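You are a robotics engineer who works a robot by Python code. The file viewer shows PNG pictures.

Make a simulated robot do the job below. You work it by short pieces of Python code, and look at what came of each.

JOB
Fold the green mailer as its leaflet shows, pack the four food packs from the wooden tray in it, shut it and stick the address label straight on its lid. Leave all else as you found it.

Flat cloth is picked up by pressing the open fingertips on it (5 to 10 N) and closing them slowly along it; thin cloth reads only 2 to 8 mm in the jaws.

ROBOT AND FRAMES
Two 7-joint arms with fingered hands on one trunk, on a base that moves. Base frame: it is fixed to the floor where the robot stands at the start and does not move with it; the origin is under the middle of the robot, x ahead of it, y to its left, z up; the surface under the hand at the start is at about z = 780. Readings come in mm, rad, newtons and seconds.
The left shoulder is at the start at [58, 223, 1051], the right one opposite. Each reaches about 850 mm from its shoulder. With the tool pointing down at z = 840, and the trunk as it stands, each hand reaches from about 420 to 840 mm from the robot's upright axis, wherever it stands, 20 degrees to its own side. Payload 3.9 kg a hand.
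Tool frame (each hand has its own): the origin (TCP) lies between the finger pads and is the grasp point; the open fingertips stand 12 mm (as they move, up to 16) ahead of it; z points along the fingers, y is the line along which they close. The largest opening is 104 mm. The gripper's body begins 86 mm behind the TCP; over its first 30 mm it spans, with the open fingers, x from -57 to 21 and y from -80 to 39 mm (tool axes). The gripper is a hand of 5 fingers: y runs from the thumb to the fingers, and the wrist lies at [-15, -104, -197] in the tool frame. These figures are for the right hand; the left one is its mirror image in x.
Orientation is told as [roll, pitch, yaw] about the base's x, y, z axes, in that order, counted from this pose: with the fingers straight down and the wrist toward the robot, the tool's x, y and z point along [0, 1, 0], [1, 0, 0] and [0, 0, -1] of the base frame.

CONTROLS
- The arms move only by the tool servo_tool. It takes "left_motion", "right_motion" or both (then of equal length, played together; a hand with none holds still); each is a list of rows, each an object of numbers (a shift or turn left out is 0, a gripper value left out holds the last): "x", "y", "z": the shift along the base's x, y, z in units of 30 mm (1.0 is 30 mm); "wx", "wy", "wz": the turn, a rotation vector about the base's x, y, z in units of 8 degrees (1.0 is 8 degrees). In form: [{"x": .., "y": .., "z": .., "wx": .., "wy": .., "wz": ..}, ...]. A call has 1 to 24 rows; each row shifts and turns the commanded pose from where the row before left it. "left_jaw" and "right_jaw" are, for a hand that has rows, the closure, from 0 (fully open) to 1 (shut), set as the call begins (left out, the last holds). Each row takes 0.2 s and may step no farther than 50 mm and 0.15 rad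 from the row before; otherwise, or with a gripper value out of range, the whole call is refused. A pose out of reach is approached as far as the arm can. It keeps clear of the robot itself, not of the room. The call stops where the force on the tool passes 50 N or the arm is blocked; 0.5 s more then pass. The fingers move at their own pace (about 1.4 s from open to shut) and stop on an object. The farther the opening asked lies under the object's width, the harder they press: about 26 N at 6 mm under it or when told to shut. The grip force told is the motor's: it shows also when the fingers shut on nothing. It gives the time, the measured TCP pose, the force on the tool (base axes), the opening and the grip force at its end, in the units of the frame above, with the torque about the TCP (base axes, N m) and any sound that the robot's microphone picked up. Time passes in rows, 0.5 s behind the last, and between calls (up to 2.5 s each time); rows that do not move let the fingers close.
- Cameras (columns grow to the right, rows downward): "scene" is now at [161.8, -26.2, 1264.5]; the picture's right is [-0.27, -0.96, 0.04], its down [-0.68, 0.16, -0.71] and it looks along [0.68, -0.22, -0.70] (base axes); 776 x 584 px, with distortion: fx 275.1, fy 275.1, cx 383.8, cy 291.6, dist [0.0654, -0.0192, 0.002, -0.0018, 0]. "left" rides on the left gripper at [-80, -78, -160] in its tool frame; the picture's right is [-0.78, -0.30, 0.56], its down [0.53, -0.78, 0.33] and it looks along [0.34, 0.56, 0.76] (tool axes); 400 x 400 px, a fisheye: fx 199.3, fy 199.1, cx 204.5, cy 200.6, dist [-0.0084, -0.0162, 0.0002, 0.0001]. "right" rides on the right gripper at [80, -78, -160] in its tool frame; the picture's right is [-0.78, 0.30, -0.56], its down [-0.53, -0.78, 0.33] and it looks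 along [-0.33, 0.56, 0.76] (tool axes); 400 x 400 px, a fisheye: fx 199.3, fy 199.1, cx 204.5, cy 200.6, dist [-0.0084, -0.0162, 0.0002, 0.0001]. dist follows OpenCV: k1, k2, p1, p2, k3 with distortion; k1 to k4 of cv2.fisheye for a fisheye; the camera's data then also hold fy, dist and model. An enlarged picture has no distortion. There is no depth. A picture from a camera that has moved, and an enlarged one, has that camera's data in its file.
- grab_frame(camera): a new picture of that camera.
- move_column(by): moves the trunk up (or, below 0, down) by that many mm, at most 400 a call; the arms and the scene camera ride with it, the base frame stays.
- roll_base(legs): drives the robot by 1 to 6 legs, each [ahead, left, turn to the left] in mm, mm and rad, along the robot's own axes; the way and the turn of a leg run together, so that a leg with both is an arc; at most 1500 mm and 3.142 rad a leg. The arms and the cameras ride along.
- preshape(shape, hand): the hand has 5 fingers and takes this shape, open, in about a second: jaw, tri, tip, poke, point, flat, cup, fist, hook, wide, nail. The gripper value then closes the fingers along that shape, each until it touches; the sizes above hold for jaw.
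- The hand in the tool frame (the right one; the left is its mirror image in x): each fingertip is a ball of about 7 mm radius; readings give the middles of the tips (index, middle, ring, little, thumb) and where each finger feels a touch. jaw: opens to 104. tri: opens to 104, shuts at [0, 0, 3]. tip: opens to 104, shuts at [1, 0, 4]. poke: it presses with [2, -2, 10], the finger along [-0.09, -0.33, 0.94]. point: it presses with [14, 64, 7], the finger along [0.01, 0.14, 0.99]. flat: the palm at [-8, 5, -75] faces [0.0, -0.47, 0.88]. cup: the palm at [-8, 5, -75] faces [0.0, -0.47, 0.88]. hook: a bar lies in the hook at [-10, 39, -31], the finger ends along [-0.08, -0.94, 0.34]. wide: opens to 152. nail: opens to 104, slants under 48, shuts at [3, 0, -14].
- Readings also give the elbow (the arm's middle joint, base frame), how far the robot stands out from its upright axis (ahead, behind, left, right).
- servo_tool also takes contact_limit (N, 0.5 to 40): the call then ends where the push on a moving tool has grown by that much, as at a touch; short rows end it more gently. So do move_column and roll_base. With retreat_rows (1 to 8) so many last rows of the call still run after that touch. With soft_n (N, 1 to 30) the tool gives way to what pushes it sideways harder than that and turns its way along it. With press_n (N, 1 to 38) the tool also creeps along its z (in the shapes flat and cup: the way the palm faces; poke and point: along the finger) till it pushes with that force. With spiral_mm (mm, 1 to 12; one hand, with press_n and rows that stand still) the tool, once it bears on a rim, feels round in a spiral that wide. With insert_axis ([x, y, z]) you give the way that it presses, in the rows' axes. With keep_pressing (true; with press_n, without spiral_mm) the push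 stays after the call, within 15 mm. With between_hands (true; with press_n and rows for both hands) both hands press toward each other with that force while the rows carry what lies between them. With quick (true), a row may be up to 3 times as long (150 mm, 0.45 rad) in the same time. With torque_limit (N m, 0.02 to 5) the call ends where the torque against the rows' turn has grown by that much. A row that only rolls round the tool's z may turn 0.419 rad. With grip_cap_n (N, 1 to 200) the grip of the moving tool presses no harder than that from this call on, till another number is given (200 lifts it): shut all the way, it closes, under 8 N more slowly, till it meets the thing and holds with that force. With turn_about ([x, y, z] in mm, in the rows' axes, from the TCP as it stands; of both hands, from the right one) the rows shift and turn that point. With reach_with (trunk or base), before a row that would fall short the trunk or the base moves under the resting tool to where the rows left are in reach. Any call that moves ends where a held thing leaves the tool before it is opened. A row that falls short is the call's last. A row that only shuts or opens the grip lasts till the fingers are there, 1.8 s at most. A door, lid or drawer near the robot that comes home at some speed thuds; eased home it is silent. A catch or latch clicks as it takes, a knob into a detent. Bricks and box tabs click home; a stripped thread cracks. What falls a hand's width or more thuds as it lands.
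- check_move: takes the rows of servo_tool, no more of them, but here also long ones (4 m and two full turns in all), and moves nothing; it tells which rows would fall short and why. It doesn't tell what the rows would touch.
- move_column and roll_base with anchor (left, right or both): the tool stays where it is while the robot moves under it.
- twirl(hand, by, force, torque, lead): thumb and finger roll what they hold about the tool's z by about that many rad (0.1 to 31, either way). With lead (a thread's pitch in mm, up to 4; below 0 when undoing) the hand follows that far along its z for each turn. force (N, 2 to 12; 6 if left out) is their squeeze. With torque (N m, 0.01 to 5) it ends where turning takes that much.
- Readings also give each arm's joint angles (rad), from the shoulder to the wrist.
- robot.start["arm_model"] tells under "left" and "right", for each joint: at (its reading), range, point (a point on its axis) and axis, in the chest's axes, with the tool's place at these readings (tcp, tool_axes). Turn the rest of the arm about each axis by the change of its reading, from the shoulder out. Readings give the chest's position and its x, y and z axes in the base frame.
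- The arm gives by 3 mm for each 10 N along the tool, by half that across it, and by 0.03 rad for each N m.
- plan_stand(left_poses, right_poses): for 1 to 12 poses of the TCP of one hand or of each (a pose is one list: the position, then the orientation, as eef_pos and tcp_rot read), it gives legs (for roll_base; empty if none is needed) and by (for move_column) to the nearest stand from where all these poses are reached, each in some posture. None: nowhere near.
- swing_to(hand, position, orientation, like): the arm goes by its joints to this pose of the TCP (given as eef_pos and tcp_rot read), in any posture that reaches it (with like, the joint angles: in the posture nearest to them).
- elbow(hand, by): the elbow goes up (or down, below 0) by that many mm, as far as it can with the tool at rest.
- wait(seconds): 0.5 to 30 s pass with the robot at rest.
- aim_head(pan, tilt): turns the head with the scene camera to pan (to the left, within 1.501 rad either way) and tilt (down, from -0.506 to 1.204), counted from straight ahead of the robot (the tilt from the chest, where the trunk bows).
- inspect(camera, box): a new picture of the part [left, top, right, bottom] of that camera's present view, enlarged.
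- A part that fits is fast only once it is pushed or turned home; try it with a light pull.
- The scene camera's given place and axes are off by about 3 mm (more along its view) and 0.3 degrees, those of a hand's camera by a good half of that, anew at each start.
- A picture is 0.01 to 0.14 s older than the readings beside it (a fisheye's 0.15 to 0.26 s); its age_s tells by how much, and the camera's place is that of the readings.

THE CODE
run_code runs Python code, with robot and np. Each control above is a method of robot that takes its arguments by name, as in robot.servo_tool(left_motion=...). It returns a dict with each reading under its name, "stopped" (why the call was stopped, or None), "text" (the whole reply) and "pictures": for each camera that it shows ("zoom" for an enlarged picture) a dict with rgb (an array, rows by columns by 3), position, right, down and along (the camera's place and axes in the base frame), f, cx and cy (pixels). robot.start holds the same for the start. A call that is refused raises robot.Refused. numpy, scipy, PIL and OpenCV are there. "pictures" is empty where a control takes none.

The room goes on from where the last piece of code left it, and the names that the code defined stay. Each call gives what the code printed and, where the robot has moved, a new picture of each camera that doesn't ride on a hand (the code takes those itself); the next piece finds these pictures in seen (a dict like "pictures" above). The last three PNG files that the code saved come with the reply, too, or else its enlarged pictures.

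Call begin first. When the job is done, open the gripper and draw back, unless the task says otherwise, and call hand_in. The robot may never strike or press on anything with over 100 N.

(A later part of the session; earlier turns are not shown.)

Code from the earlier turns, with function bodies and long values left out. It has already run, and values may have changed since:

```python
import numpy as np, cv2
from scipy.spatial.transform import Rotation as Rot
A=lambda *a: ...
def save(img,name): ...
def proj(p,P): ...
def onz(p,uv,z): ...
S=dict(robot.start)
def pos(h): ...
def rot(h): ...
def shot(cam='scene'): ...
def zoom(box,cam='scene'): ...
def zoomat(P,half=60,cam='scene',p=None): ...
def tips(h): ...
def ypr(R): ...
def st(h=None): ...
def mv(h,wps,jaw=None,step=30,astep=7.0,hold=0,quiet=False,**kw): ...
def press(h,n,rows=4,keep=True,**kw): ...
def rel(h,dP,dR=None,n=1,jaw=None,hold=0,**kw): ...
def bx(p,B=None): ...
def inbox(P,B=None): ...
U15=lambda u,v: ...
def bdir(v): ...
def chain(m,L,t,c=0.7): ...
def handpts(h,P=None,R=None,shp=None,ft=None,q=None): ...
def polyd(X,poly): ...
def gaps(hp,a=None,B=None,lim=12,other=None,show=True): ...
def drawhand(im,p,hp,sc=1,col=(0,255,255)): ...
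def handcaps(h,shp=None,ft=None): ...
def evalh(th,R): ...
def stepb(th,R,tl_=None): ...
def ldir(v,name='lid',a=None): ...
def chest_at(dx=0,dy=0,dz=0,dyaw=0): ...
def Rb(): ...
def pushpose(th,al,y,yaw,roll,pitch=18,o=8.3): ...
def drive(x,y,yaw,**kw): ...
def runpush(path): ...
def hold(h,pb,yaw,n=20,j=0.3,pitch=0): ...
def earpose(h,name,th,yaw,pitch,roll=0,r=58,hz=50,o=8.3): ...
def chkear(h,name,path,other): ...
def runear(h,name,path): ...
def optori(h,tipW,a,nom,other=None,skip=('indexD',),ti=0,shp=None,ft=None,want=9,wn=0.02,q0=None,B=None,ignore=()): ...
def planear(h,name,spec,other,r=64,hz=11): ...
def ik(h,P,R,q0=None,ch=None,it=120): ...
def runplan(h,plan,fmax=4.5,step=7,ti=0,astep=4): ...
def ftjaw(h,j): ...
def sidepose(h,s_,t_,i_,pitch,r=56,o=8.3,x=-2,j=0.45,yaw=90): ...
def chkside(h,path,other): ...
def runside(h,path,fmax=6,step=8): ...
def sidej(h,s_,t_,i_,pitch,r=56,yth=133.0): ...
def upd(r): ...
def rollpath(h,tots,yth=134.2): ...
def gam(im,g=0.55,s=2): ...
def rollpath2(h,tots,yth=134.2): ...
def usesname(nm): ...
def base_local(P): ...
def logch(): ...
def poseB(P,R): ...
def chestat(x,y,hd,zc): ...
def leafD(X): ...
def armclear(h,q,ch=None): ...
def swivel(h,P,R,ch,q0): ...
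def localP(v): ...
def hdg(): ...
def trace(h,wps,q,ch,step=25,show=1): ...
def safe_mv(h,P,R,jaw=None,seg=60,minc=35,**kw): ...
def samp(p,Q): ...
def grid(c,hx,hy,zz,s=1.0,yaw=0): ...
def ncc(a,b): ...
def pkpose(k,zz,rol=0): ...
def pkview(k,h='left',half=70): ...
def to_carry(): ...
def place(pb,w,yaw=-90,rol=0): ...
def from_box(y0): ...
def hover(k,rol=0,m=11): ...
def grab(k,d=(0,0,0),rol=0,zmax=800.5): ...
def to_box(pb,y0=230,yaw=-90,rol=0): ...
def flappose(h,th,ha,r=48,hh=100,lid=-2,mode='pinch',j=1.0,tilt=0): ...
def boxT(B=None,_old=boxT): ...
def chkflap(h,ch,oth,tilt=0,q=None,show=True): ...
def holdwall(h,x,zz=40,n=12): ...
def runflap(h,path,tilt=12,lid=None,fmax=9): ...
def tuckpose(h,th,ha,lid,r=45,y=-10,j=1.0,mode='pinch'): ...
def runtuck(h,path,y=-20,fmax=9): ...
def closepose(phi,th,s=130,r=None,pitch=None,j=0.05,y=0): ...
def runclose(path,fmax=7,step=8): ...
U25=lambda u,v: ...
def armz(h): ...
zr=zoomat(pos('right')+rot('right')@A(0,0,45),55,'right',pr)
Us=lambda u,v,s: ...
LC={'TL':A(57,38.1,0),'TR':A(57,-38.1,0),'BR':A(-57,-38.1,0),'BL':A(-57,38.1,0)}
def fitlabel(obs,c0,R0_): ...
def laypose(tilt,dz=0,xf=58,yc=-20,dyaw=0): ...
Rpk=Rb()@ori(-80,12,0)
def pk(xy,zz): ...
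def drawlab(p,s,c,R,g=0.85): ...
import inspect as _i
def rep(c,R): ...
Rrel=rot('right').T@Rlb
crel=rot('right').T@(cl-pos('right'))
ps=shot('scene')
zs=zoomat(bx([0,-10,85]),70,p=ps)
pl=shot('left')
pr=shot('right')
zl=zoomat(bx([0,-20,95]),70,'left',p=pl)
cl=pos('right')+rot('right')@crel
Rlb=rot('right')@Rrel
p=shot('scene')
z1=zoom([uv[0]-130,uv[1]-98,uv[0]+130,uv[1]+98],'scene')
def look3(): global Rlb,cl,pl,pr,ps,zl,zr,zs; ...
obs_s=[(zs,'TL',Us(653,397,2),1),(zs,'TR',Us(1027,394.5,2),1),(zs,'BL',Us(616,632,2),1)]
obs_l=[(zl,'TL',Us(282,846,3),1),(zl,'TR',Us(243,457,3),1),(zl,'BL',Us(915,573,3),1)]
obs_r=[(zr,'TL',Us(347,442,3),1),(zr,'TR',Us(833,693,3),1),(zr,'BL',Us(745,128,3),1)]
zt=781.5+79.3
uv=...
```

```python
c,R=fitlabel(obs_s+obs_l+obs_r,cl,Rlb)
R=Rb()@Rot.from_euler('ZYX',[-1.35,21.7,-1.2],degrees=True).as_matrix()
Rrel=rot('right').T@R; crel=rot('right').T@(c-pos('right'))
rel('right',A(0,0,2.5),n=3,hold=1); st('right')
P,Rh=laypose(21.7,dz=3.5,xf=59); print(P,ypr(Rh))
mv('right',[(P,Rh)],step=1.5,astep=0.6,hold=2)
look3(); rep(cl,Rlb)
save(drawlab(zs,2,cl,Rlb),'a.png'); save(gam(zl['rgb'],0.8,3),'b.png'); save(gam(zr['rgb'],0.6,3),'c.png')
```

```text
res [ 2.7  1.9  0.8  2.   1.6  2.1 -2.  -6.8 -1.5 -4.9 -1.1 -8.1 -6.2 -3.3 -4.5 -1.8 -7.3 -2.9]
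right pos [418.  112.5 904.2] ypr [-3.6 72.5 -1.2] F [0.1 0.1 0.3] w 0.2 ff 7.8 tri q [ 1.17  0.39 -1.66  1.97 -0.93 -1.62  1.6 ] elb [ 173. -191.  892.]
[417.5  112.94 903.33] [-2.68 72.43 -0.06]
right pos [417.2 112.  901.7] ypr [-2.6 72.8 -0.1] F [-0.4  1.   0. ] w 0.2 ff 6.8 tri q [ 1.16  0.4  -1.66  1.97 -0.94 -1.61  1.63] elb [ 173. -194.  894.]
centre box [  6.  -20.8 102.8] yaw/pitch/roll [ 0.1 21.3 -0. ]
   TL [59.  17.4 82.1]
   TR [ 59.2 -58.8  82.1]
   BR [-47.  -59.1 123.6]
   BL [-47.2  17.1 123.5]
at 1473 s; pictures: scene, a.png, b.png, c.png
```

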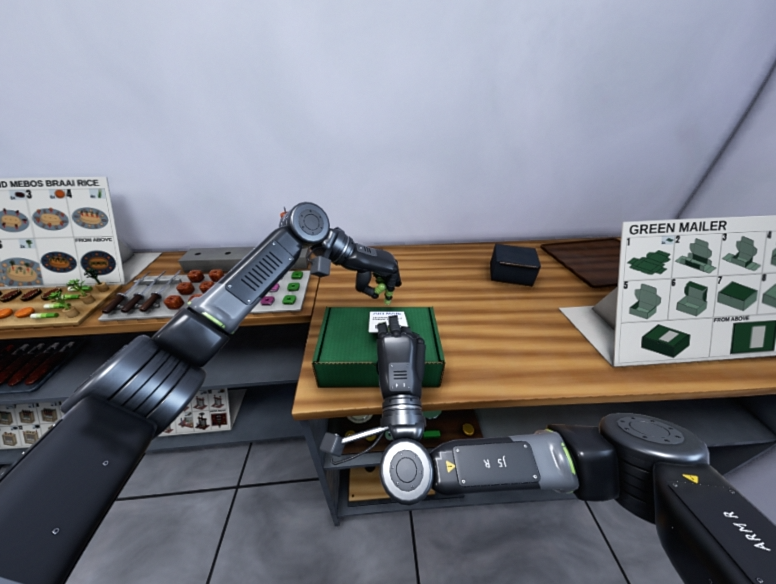

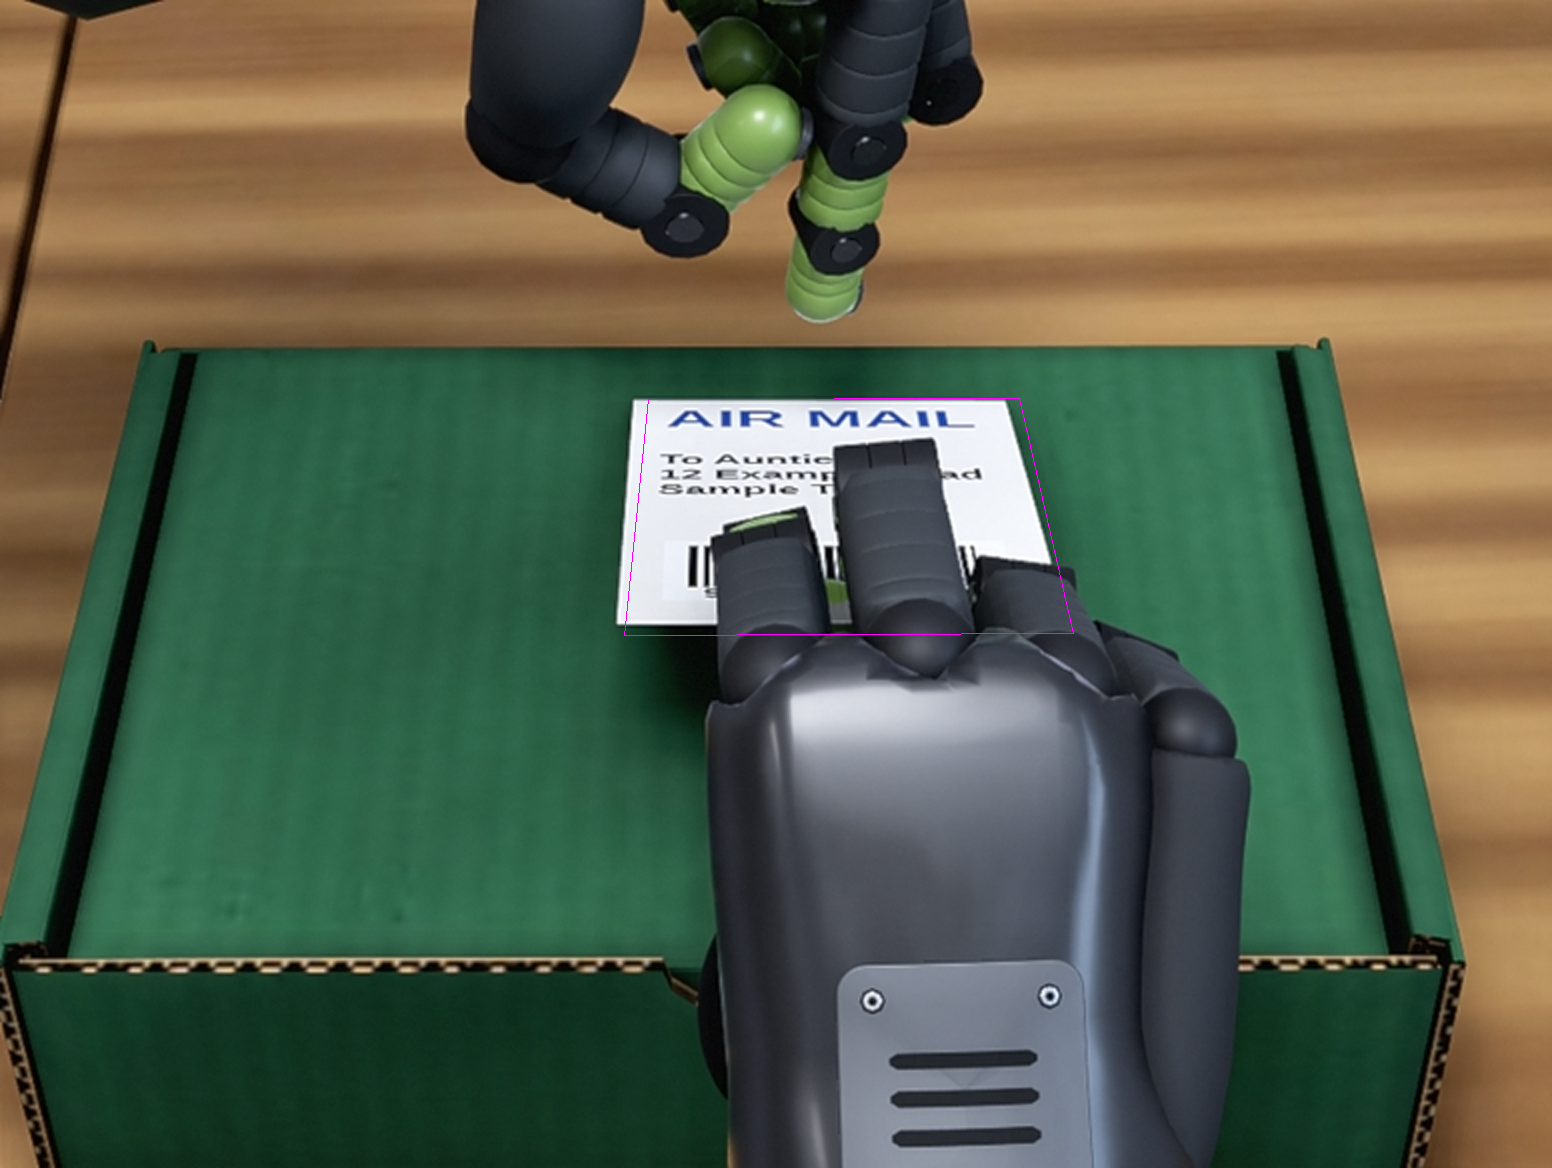

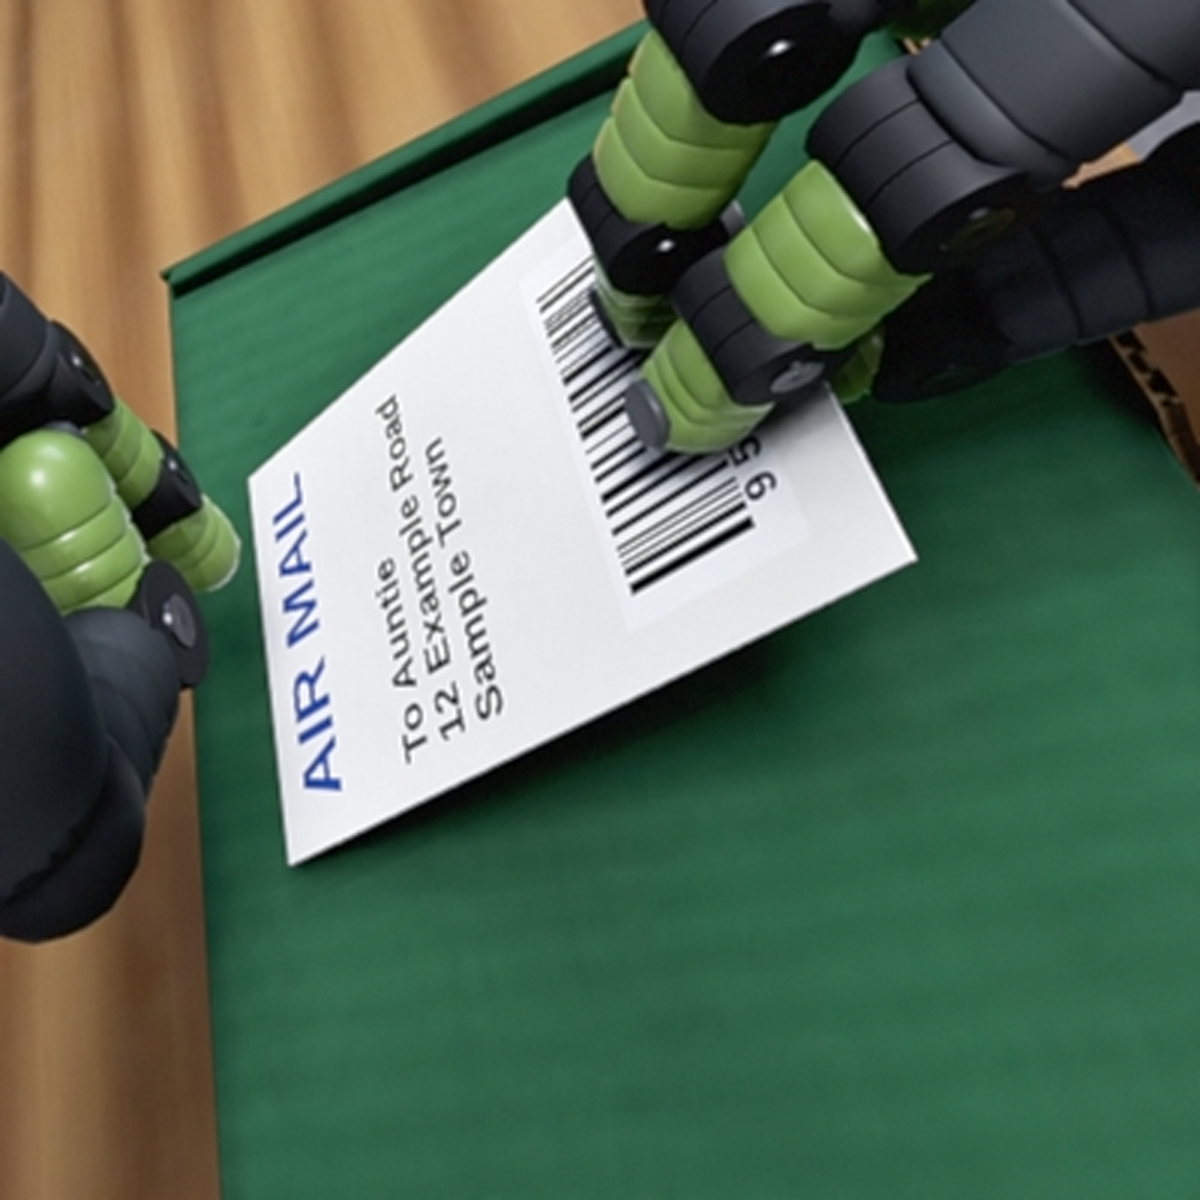

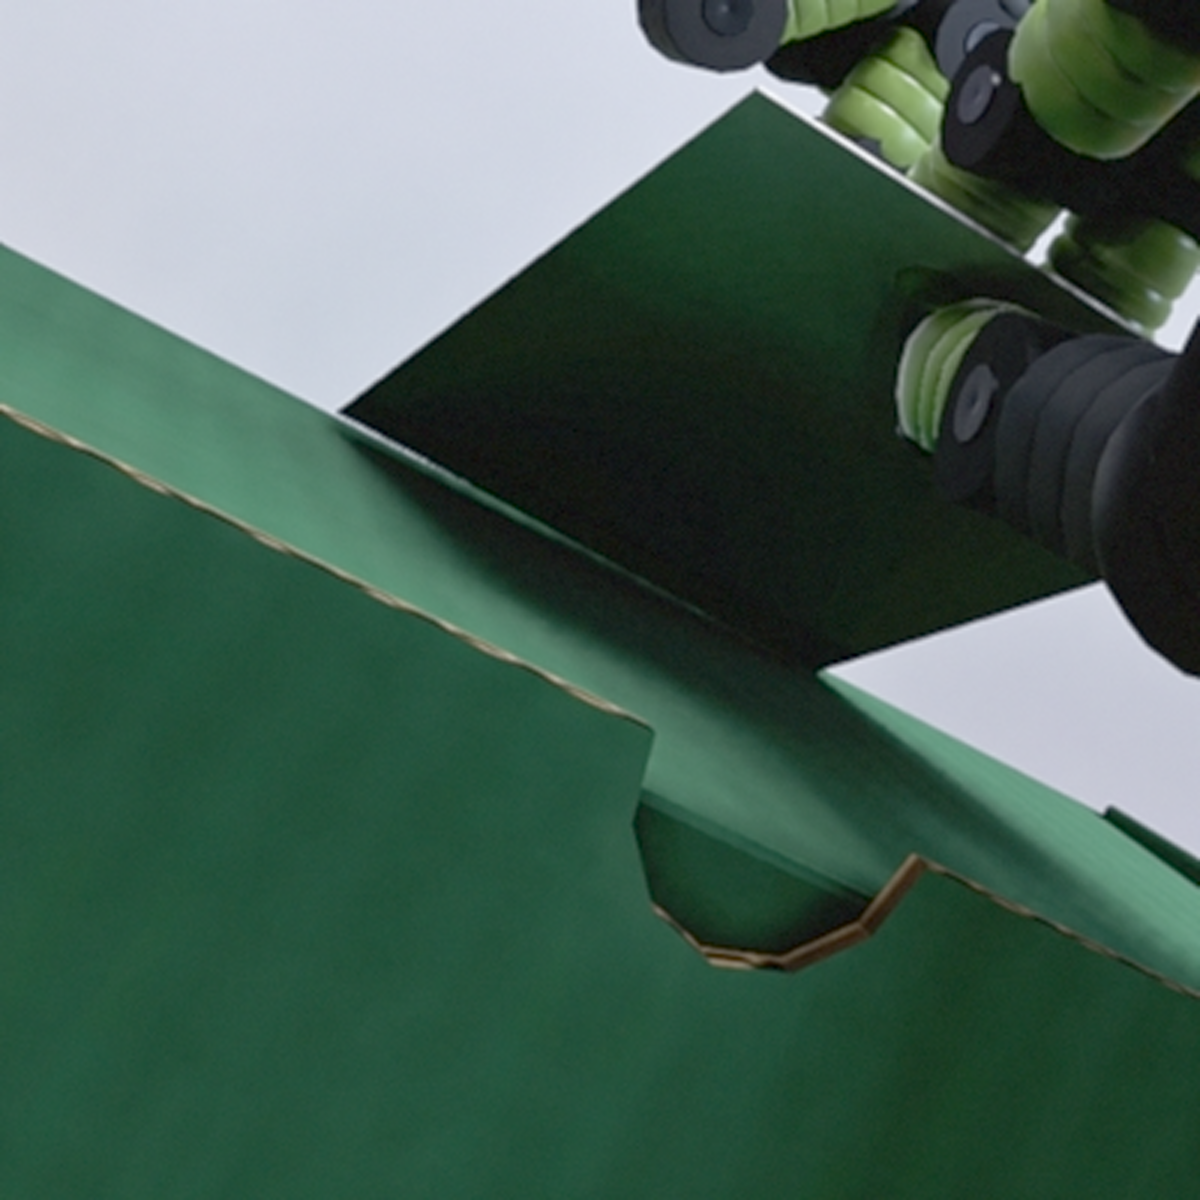

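```python
obs_s=[(zs,'TL',Us(632,399,2),1),(zs,'TR',Us(1006,399,2),1),(zs,'BL',Us(616,625,2),1)]
obs_l=[(zl,'TL',Us(289,867,3),1),(zl,'TR',Us(248,478,3),1),(zl,'BL',Us(918,560,3),1)]
obs_r=[(zr,'TL',Us(338,411,3),1),(zr,'TR',Us(817,672,3),1),(zr,'BL',Us(756,90,3),1)]
for o in (obs_s,obs_l,obs_r,obs_s+obs_l+obs_r):
    c,R=fitlabel(o,cl,Rlb); rep(c,R)
print(S.get('right_touch')); print(tips('right'))
```

```text
res [ 0.  0. -0. -0.  0.  0.]
centre box [  2.1 -18.8 107.7] yaw/pitch/roll [ 1.2 22.5  1.1]
   TL [54.2 20.4 86.5]
   TR [ 55.3 -55.8  85.2]
   BR [-50.  -58.  128.8]
   BL [-51.1  18.2 130.1]
res [ 0. -0. -0. -0. -0.  0.]
centre box [  7.2 -16.8 101.1] yaw/pitch/roll [ 0.9 22.9  1.1]
   TL [59.4 22.2 79.6]
   TR [ 60.  -54.   78.2]
   BR [-45.  -55.7 122.5]
   BL [-45.6  20.5 123.9]
res [-0.  0. -0. -0. -0.  0.]
centre box [  6.7 -20.8 103.6] yaw/pitch/roll [ 0.7 22.5  1.2]
   TL [59.2 17.9 82.6]
   TR [ 59.5 -58.3  81.1]
   BR [-45.8 -59.6 124.6]
   BL [-46.2  16.6 126.2]
res [ 1.7  0.6 -0.1  1.7 -0.1  0.4 -2.2 -5.9 -1.6 -5.1 -0.  -8.6 -5.3 -1.4 -4.2 -1.3 -6.9 -1.4]
centre box [  6.3 -18.8 103.1] yaw/pitch/roll [ 0.8 22.3  1.1]
   TL [58.7 20.  82.2]
   TR [ 59.2 -56.2  80.8]
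   BR [-46.2 -57.7 124. ]
   BL [-46.7  18.5 125.4]
[[8.5, 0.2, 3.2], [-9.4, -1.7, 3.5], None, None, [0.0, -1.5, 3.0]]
[[423.19 119.87 905.2 ]
 [422.7  102.47 905.13]
 [352.77  90.19 917.27]
 [345.97  78.98 916.92]
 [416.62 112.44 894.88]]
at 1473 s; pictures: none, as the robot has not moved
```

```python
far=(c+R@LC['TL']+c+R@LC['TR'])/2
dR=Rb()@Rot.from_euler('ZYX',[-0.4,0,-0.5],degrees=True).as_matrix()@Rb().T
Pn=far+dR@(pos('right')-far)+A(0,0,-1.2)
rel('right',Pn-pos('right'),dR,n=3,hold=2); st('right')
mv('left',[(pk((52,-19.5),97),Rpk)],step=8,hold=2)
print('tip',inbox(tips('left')[0]).round(1))
look3()
save(gam(zs['rgb'],0.85,2),'a.png'); save(gam(zl['rgb'],0.8,3),'b.png'); save(gam(zr['rgb'],0.6,3),'c.png')
```

```text
right pos [417.9 113.1 900.7] ypr [-3.1 72.8 -0.6] F [-0.3  0.3  0.2] w 0.2 ff 6.7 tri q [ 1.17  0.39 -1.67  1.96 -0.94 -1.63  1.62] elb [ 174. -194.  898.]
left pos [508.9 106.3 882.4] ypr [-83.9  11.9  -0.1] F [-0.8  0.4  0.2] w 0.1 ff 0.1 poke q [ 1.41  0.23 -0.89  1.02  1.57 -1.27 -0.8 ] elb [266. 416. 973.]
tip [ 51.9 -20.5  97.4]
at 1475 s; pictures: scene, a.png, b.png, c.png
```

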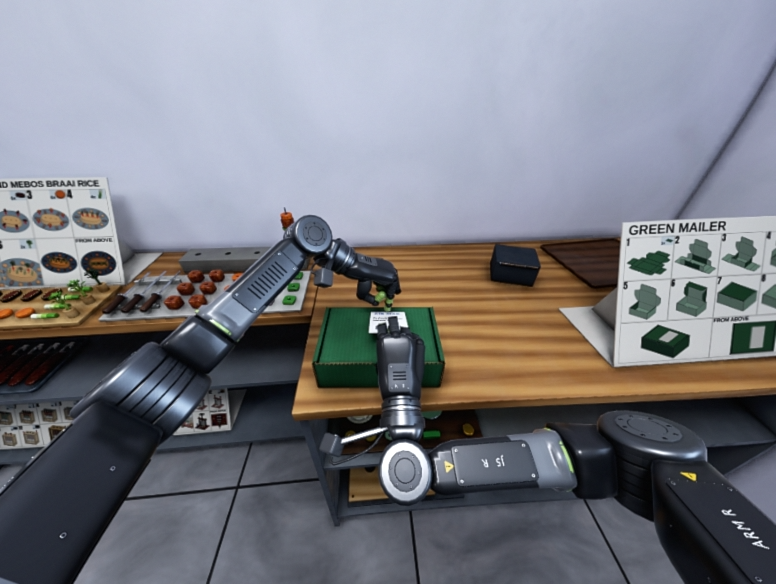

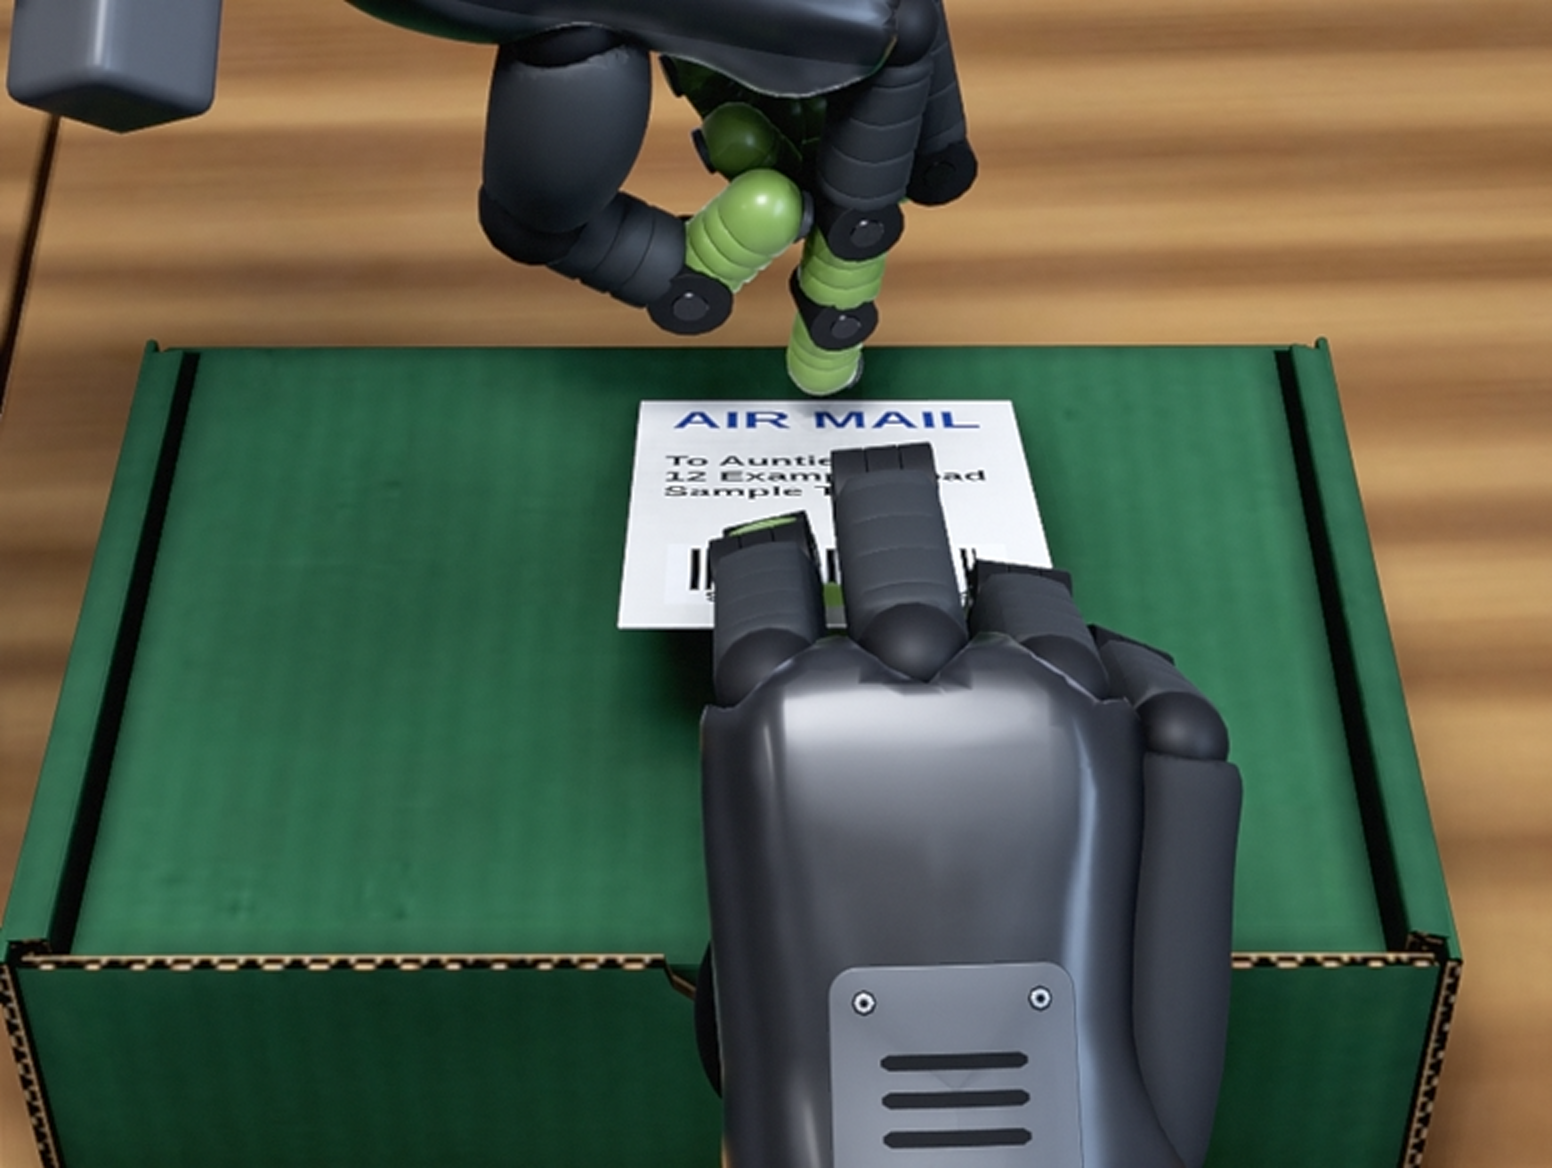

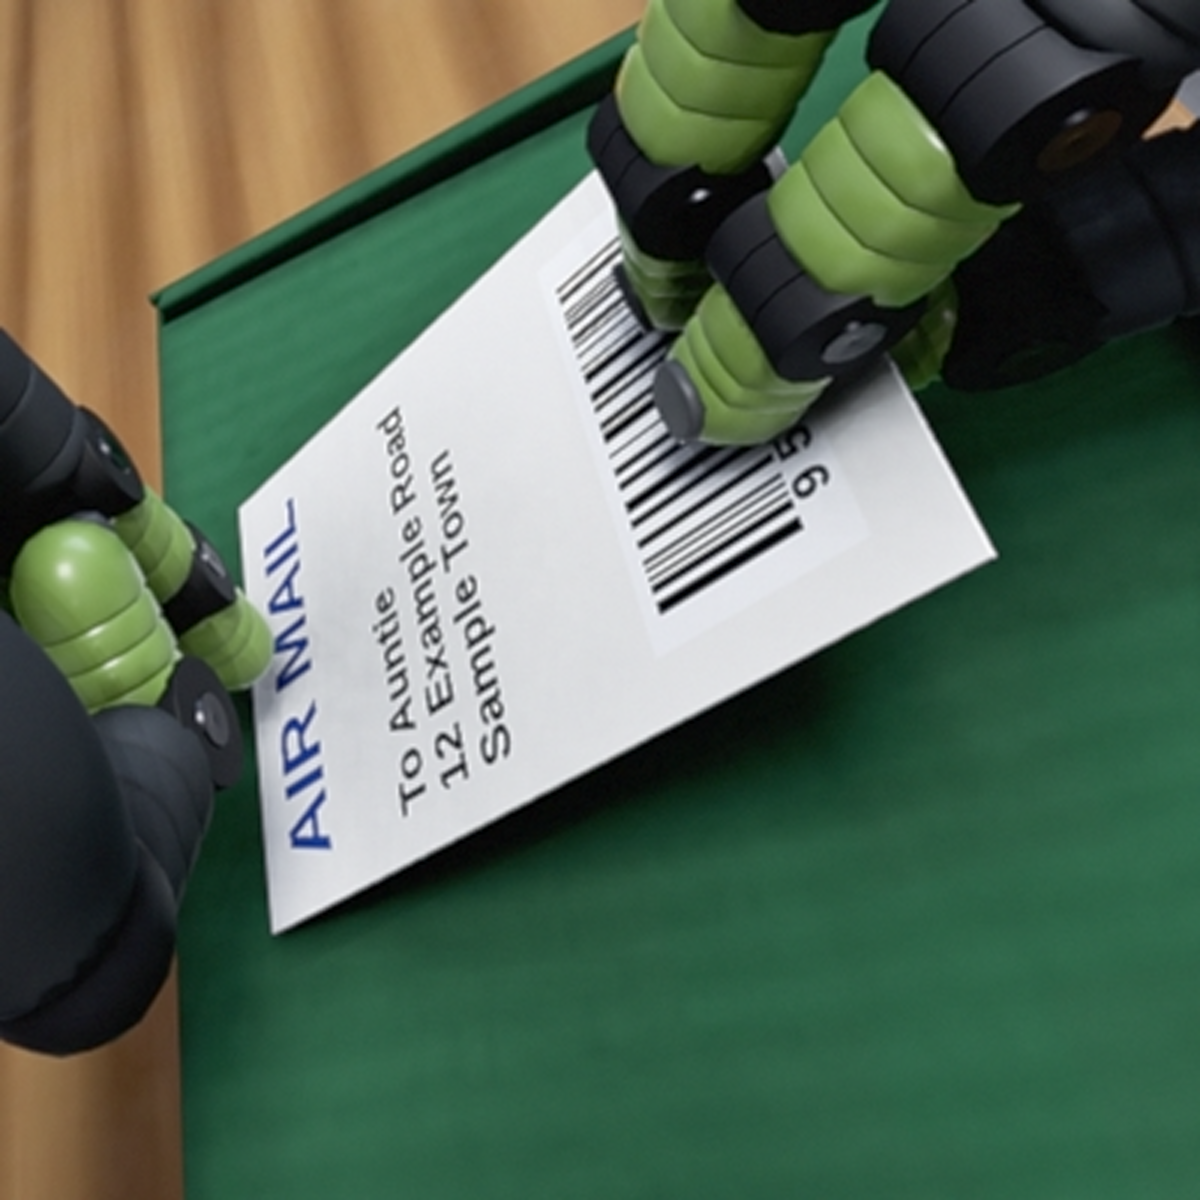

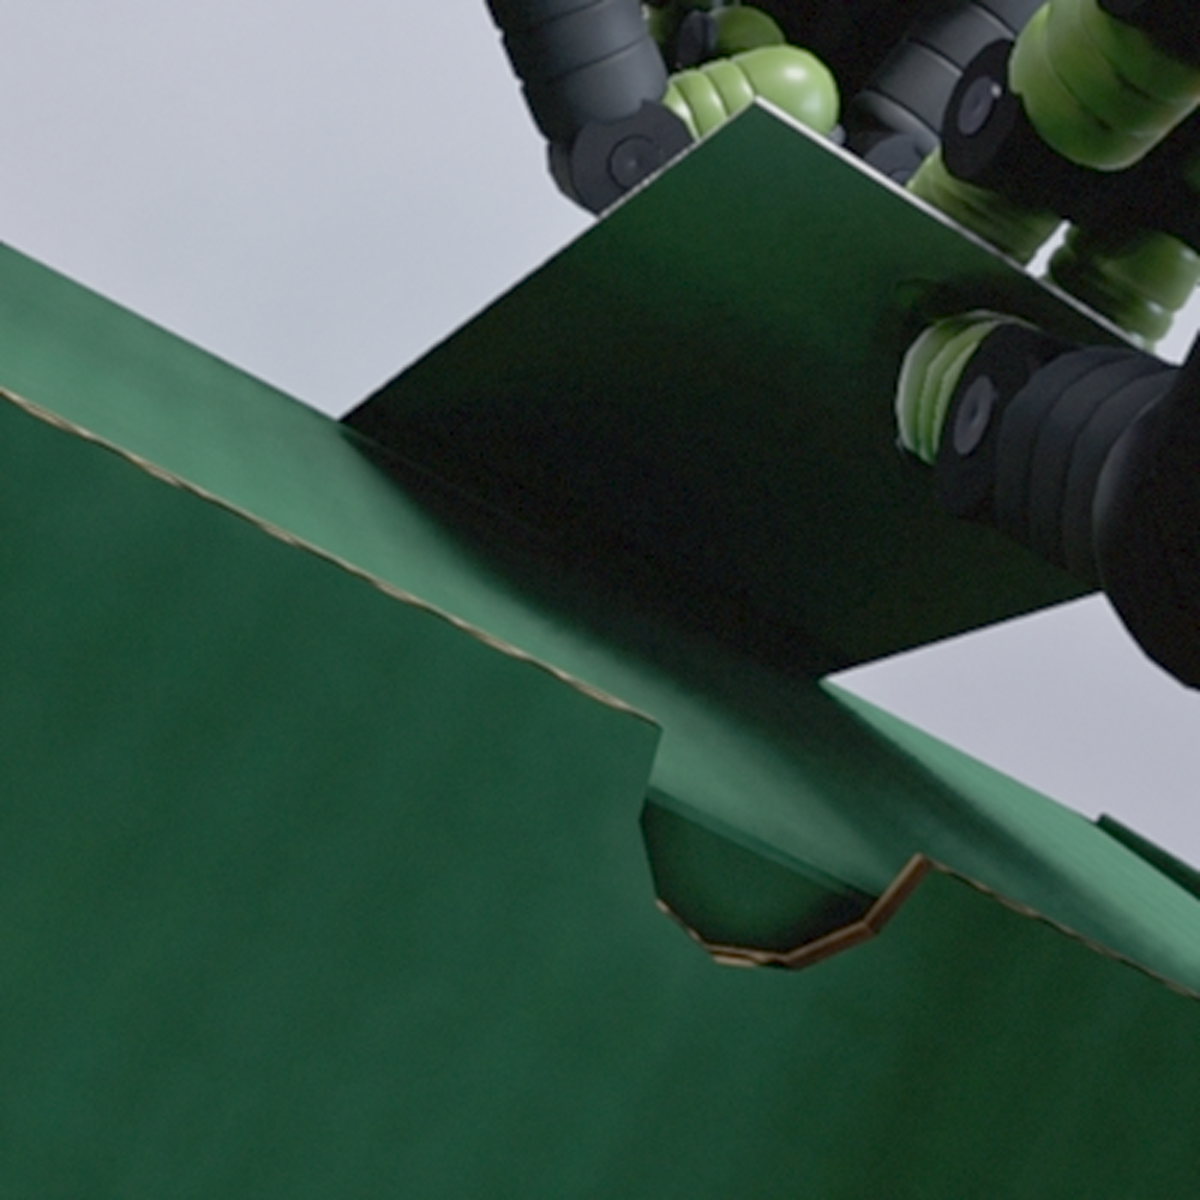

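```python
mv('left',[(pk((51,-19.5),93.5),Rpk)],step=2,hold=1)
press('left',3,rows=5,keep=True,insert_axis=[0,0,-1])
print('tip',inbox(tips('left')[0]).round(1), S.get('left_touch'))
look3()
save(gam(zs['rgb'],0.85,2),'a.png'); save(gam(zl['rgb'],0.8,3),'b.png'); save(gam(zr['rgb'],0.6,3),'c.png')
```

```text
left pos [506.6 109.  878.3] ypr [-83.6  12.3   0.3] F [-0.4 -0.4 -0.3] w 0.1 ff 0.0 poke q [ 1.4   0.24 -0.88  1.04  1.56 -1.26 -0.8 ] elb [261. 422. 970.]
left pos [508.  107.5 873.5] ypr [-83.6  12.4   0.3] F [ 0.5 -0.9  3. ] w 0.1 ff 0.1 poke q [ 1.39  0.24 -0.88  1.03  1.56 -1.25 -0.81] elb [263. 421. 967.]
tip [ 52.  -17.9  88.7] [[-5.0, 3.1, 10.1], None, None, None, None]
at 1478 s; pictures: scene, a.png, b.png, c.png
```

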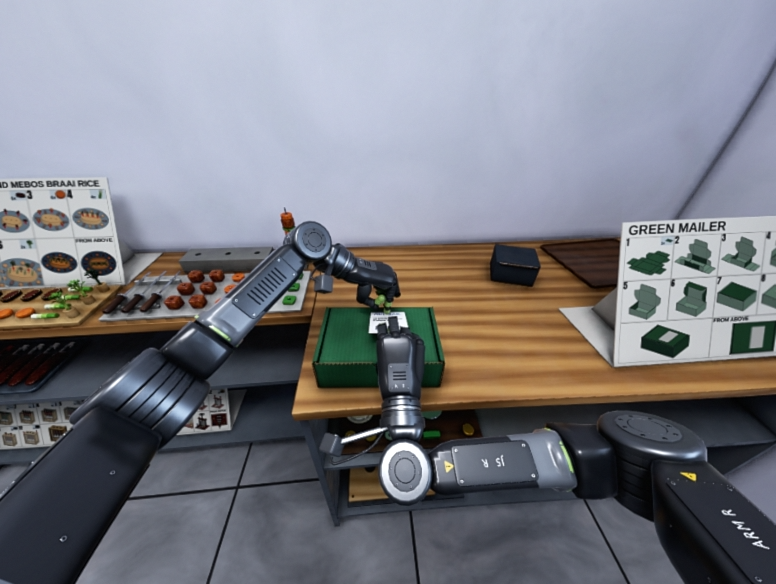

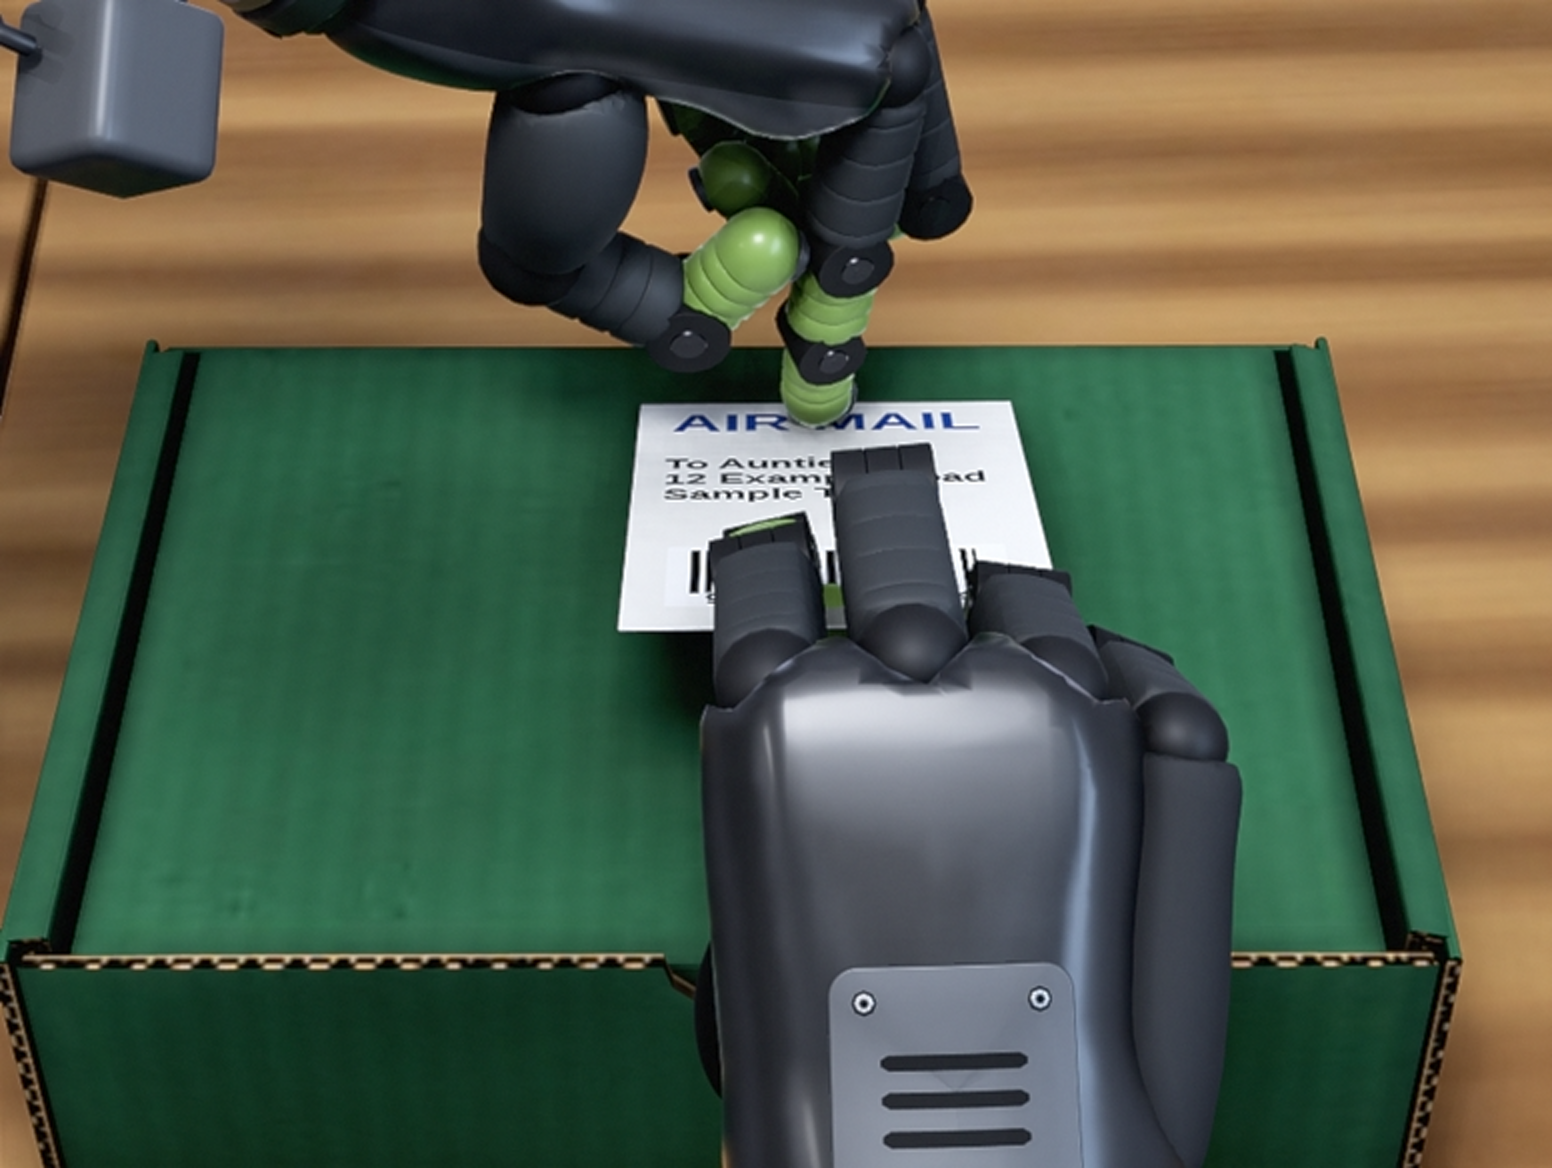

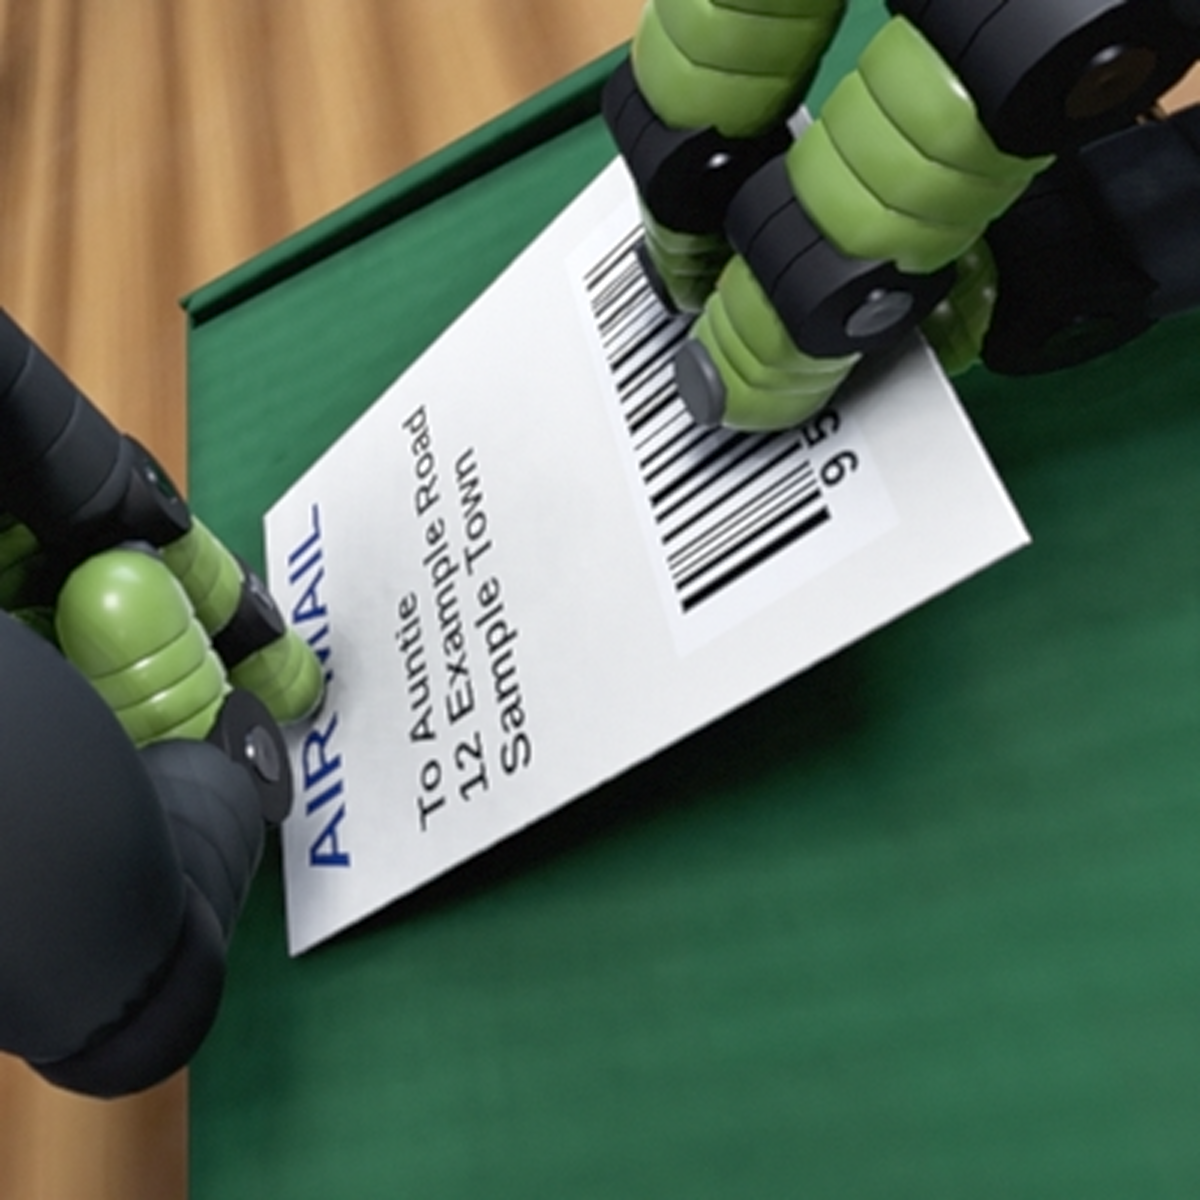

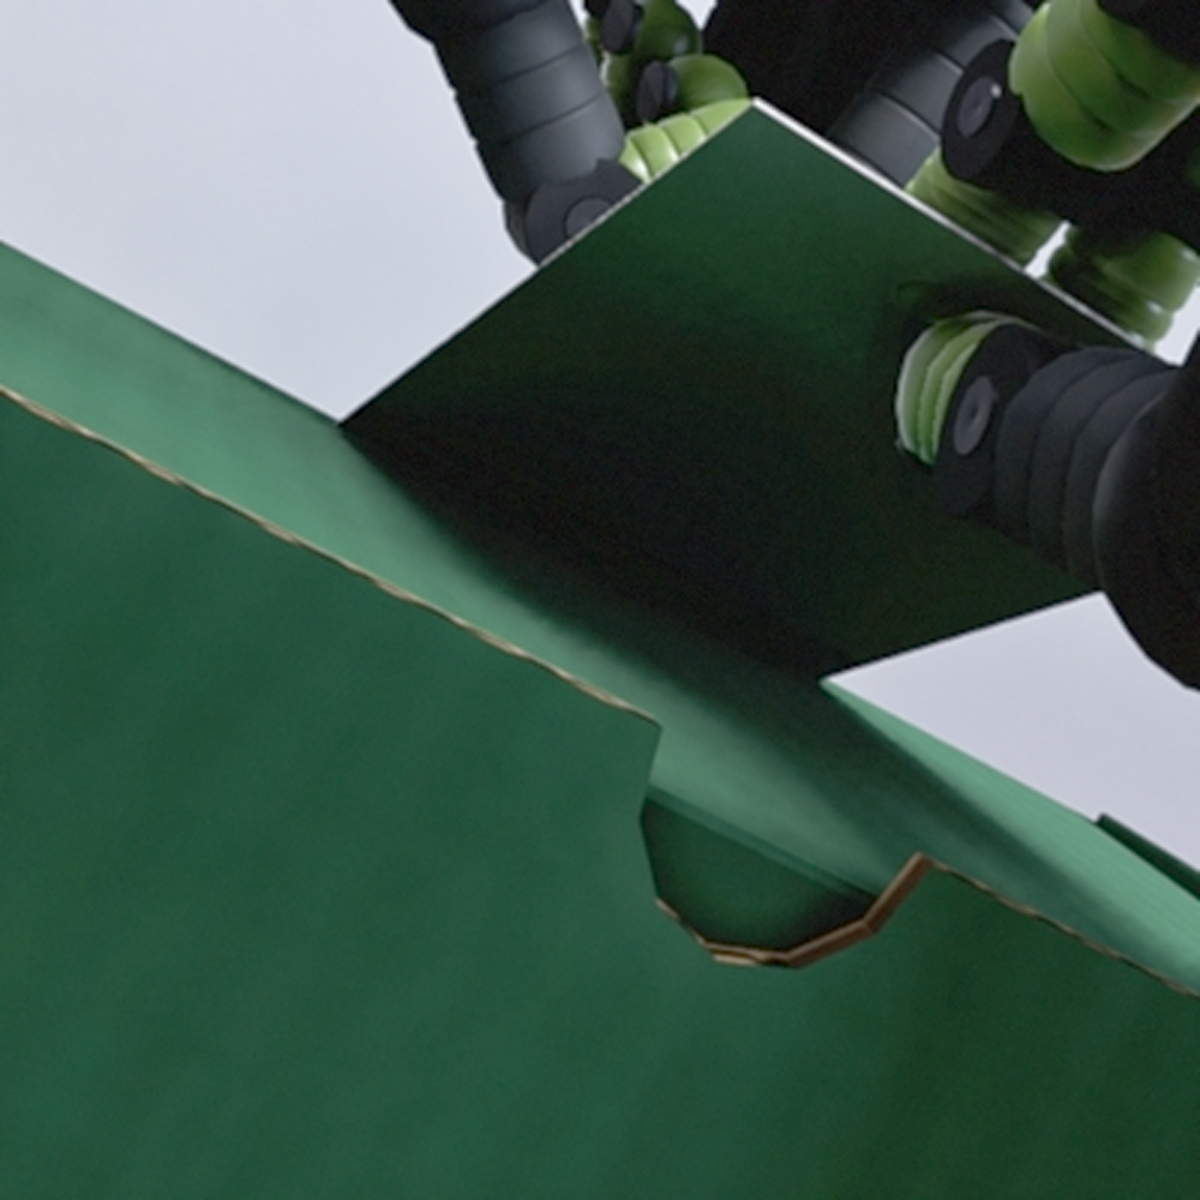

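```python
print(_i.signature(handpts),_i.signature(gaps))
r=rel('right',A(0,0,4),n=2,jaw=0.88,hold=3); st('right'); st('left')
print(np.array([inbox(t) for t in tips('right')]).round(1), S.get('right_touch'))
look3()
save(gam(zs['rgb'],0.85,2),'a.png'); save(gam(zl['rgb'],0.8,3),'b.png'); save(gam(pr['rgb'],0.6,3),'c.png')
```

```text
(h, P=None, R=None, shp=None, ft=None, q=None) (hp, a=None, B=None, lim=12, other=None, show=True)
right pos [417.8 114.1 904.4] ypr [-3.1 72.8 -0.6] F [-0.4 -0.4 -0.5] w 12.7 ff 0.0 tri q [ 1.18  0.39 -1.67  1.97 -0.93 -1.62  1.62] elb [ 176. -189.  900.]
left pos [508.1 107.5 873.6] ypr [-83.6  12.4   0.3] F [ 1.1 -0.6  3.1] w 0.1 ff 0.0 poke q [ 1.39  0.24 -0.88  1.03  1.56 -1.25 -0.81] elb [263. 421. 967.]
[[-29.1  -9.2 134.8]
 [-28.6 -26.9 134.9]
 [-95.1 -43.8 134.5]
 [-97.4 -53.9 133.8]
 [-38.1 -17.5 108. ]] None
at 1479 s; pictures: scene, a.png, b.png, c.png
```

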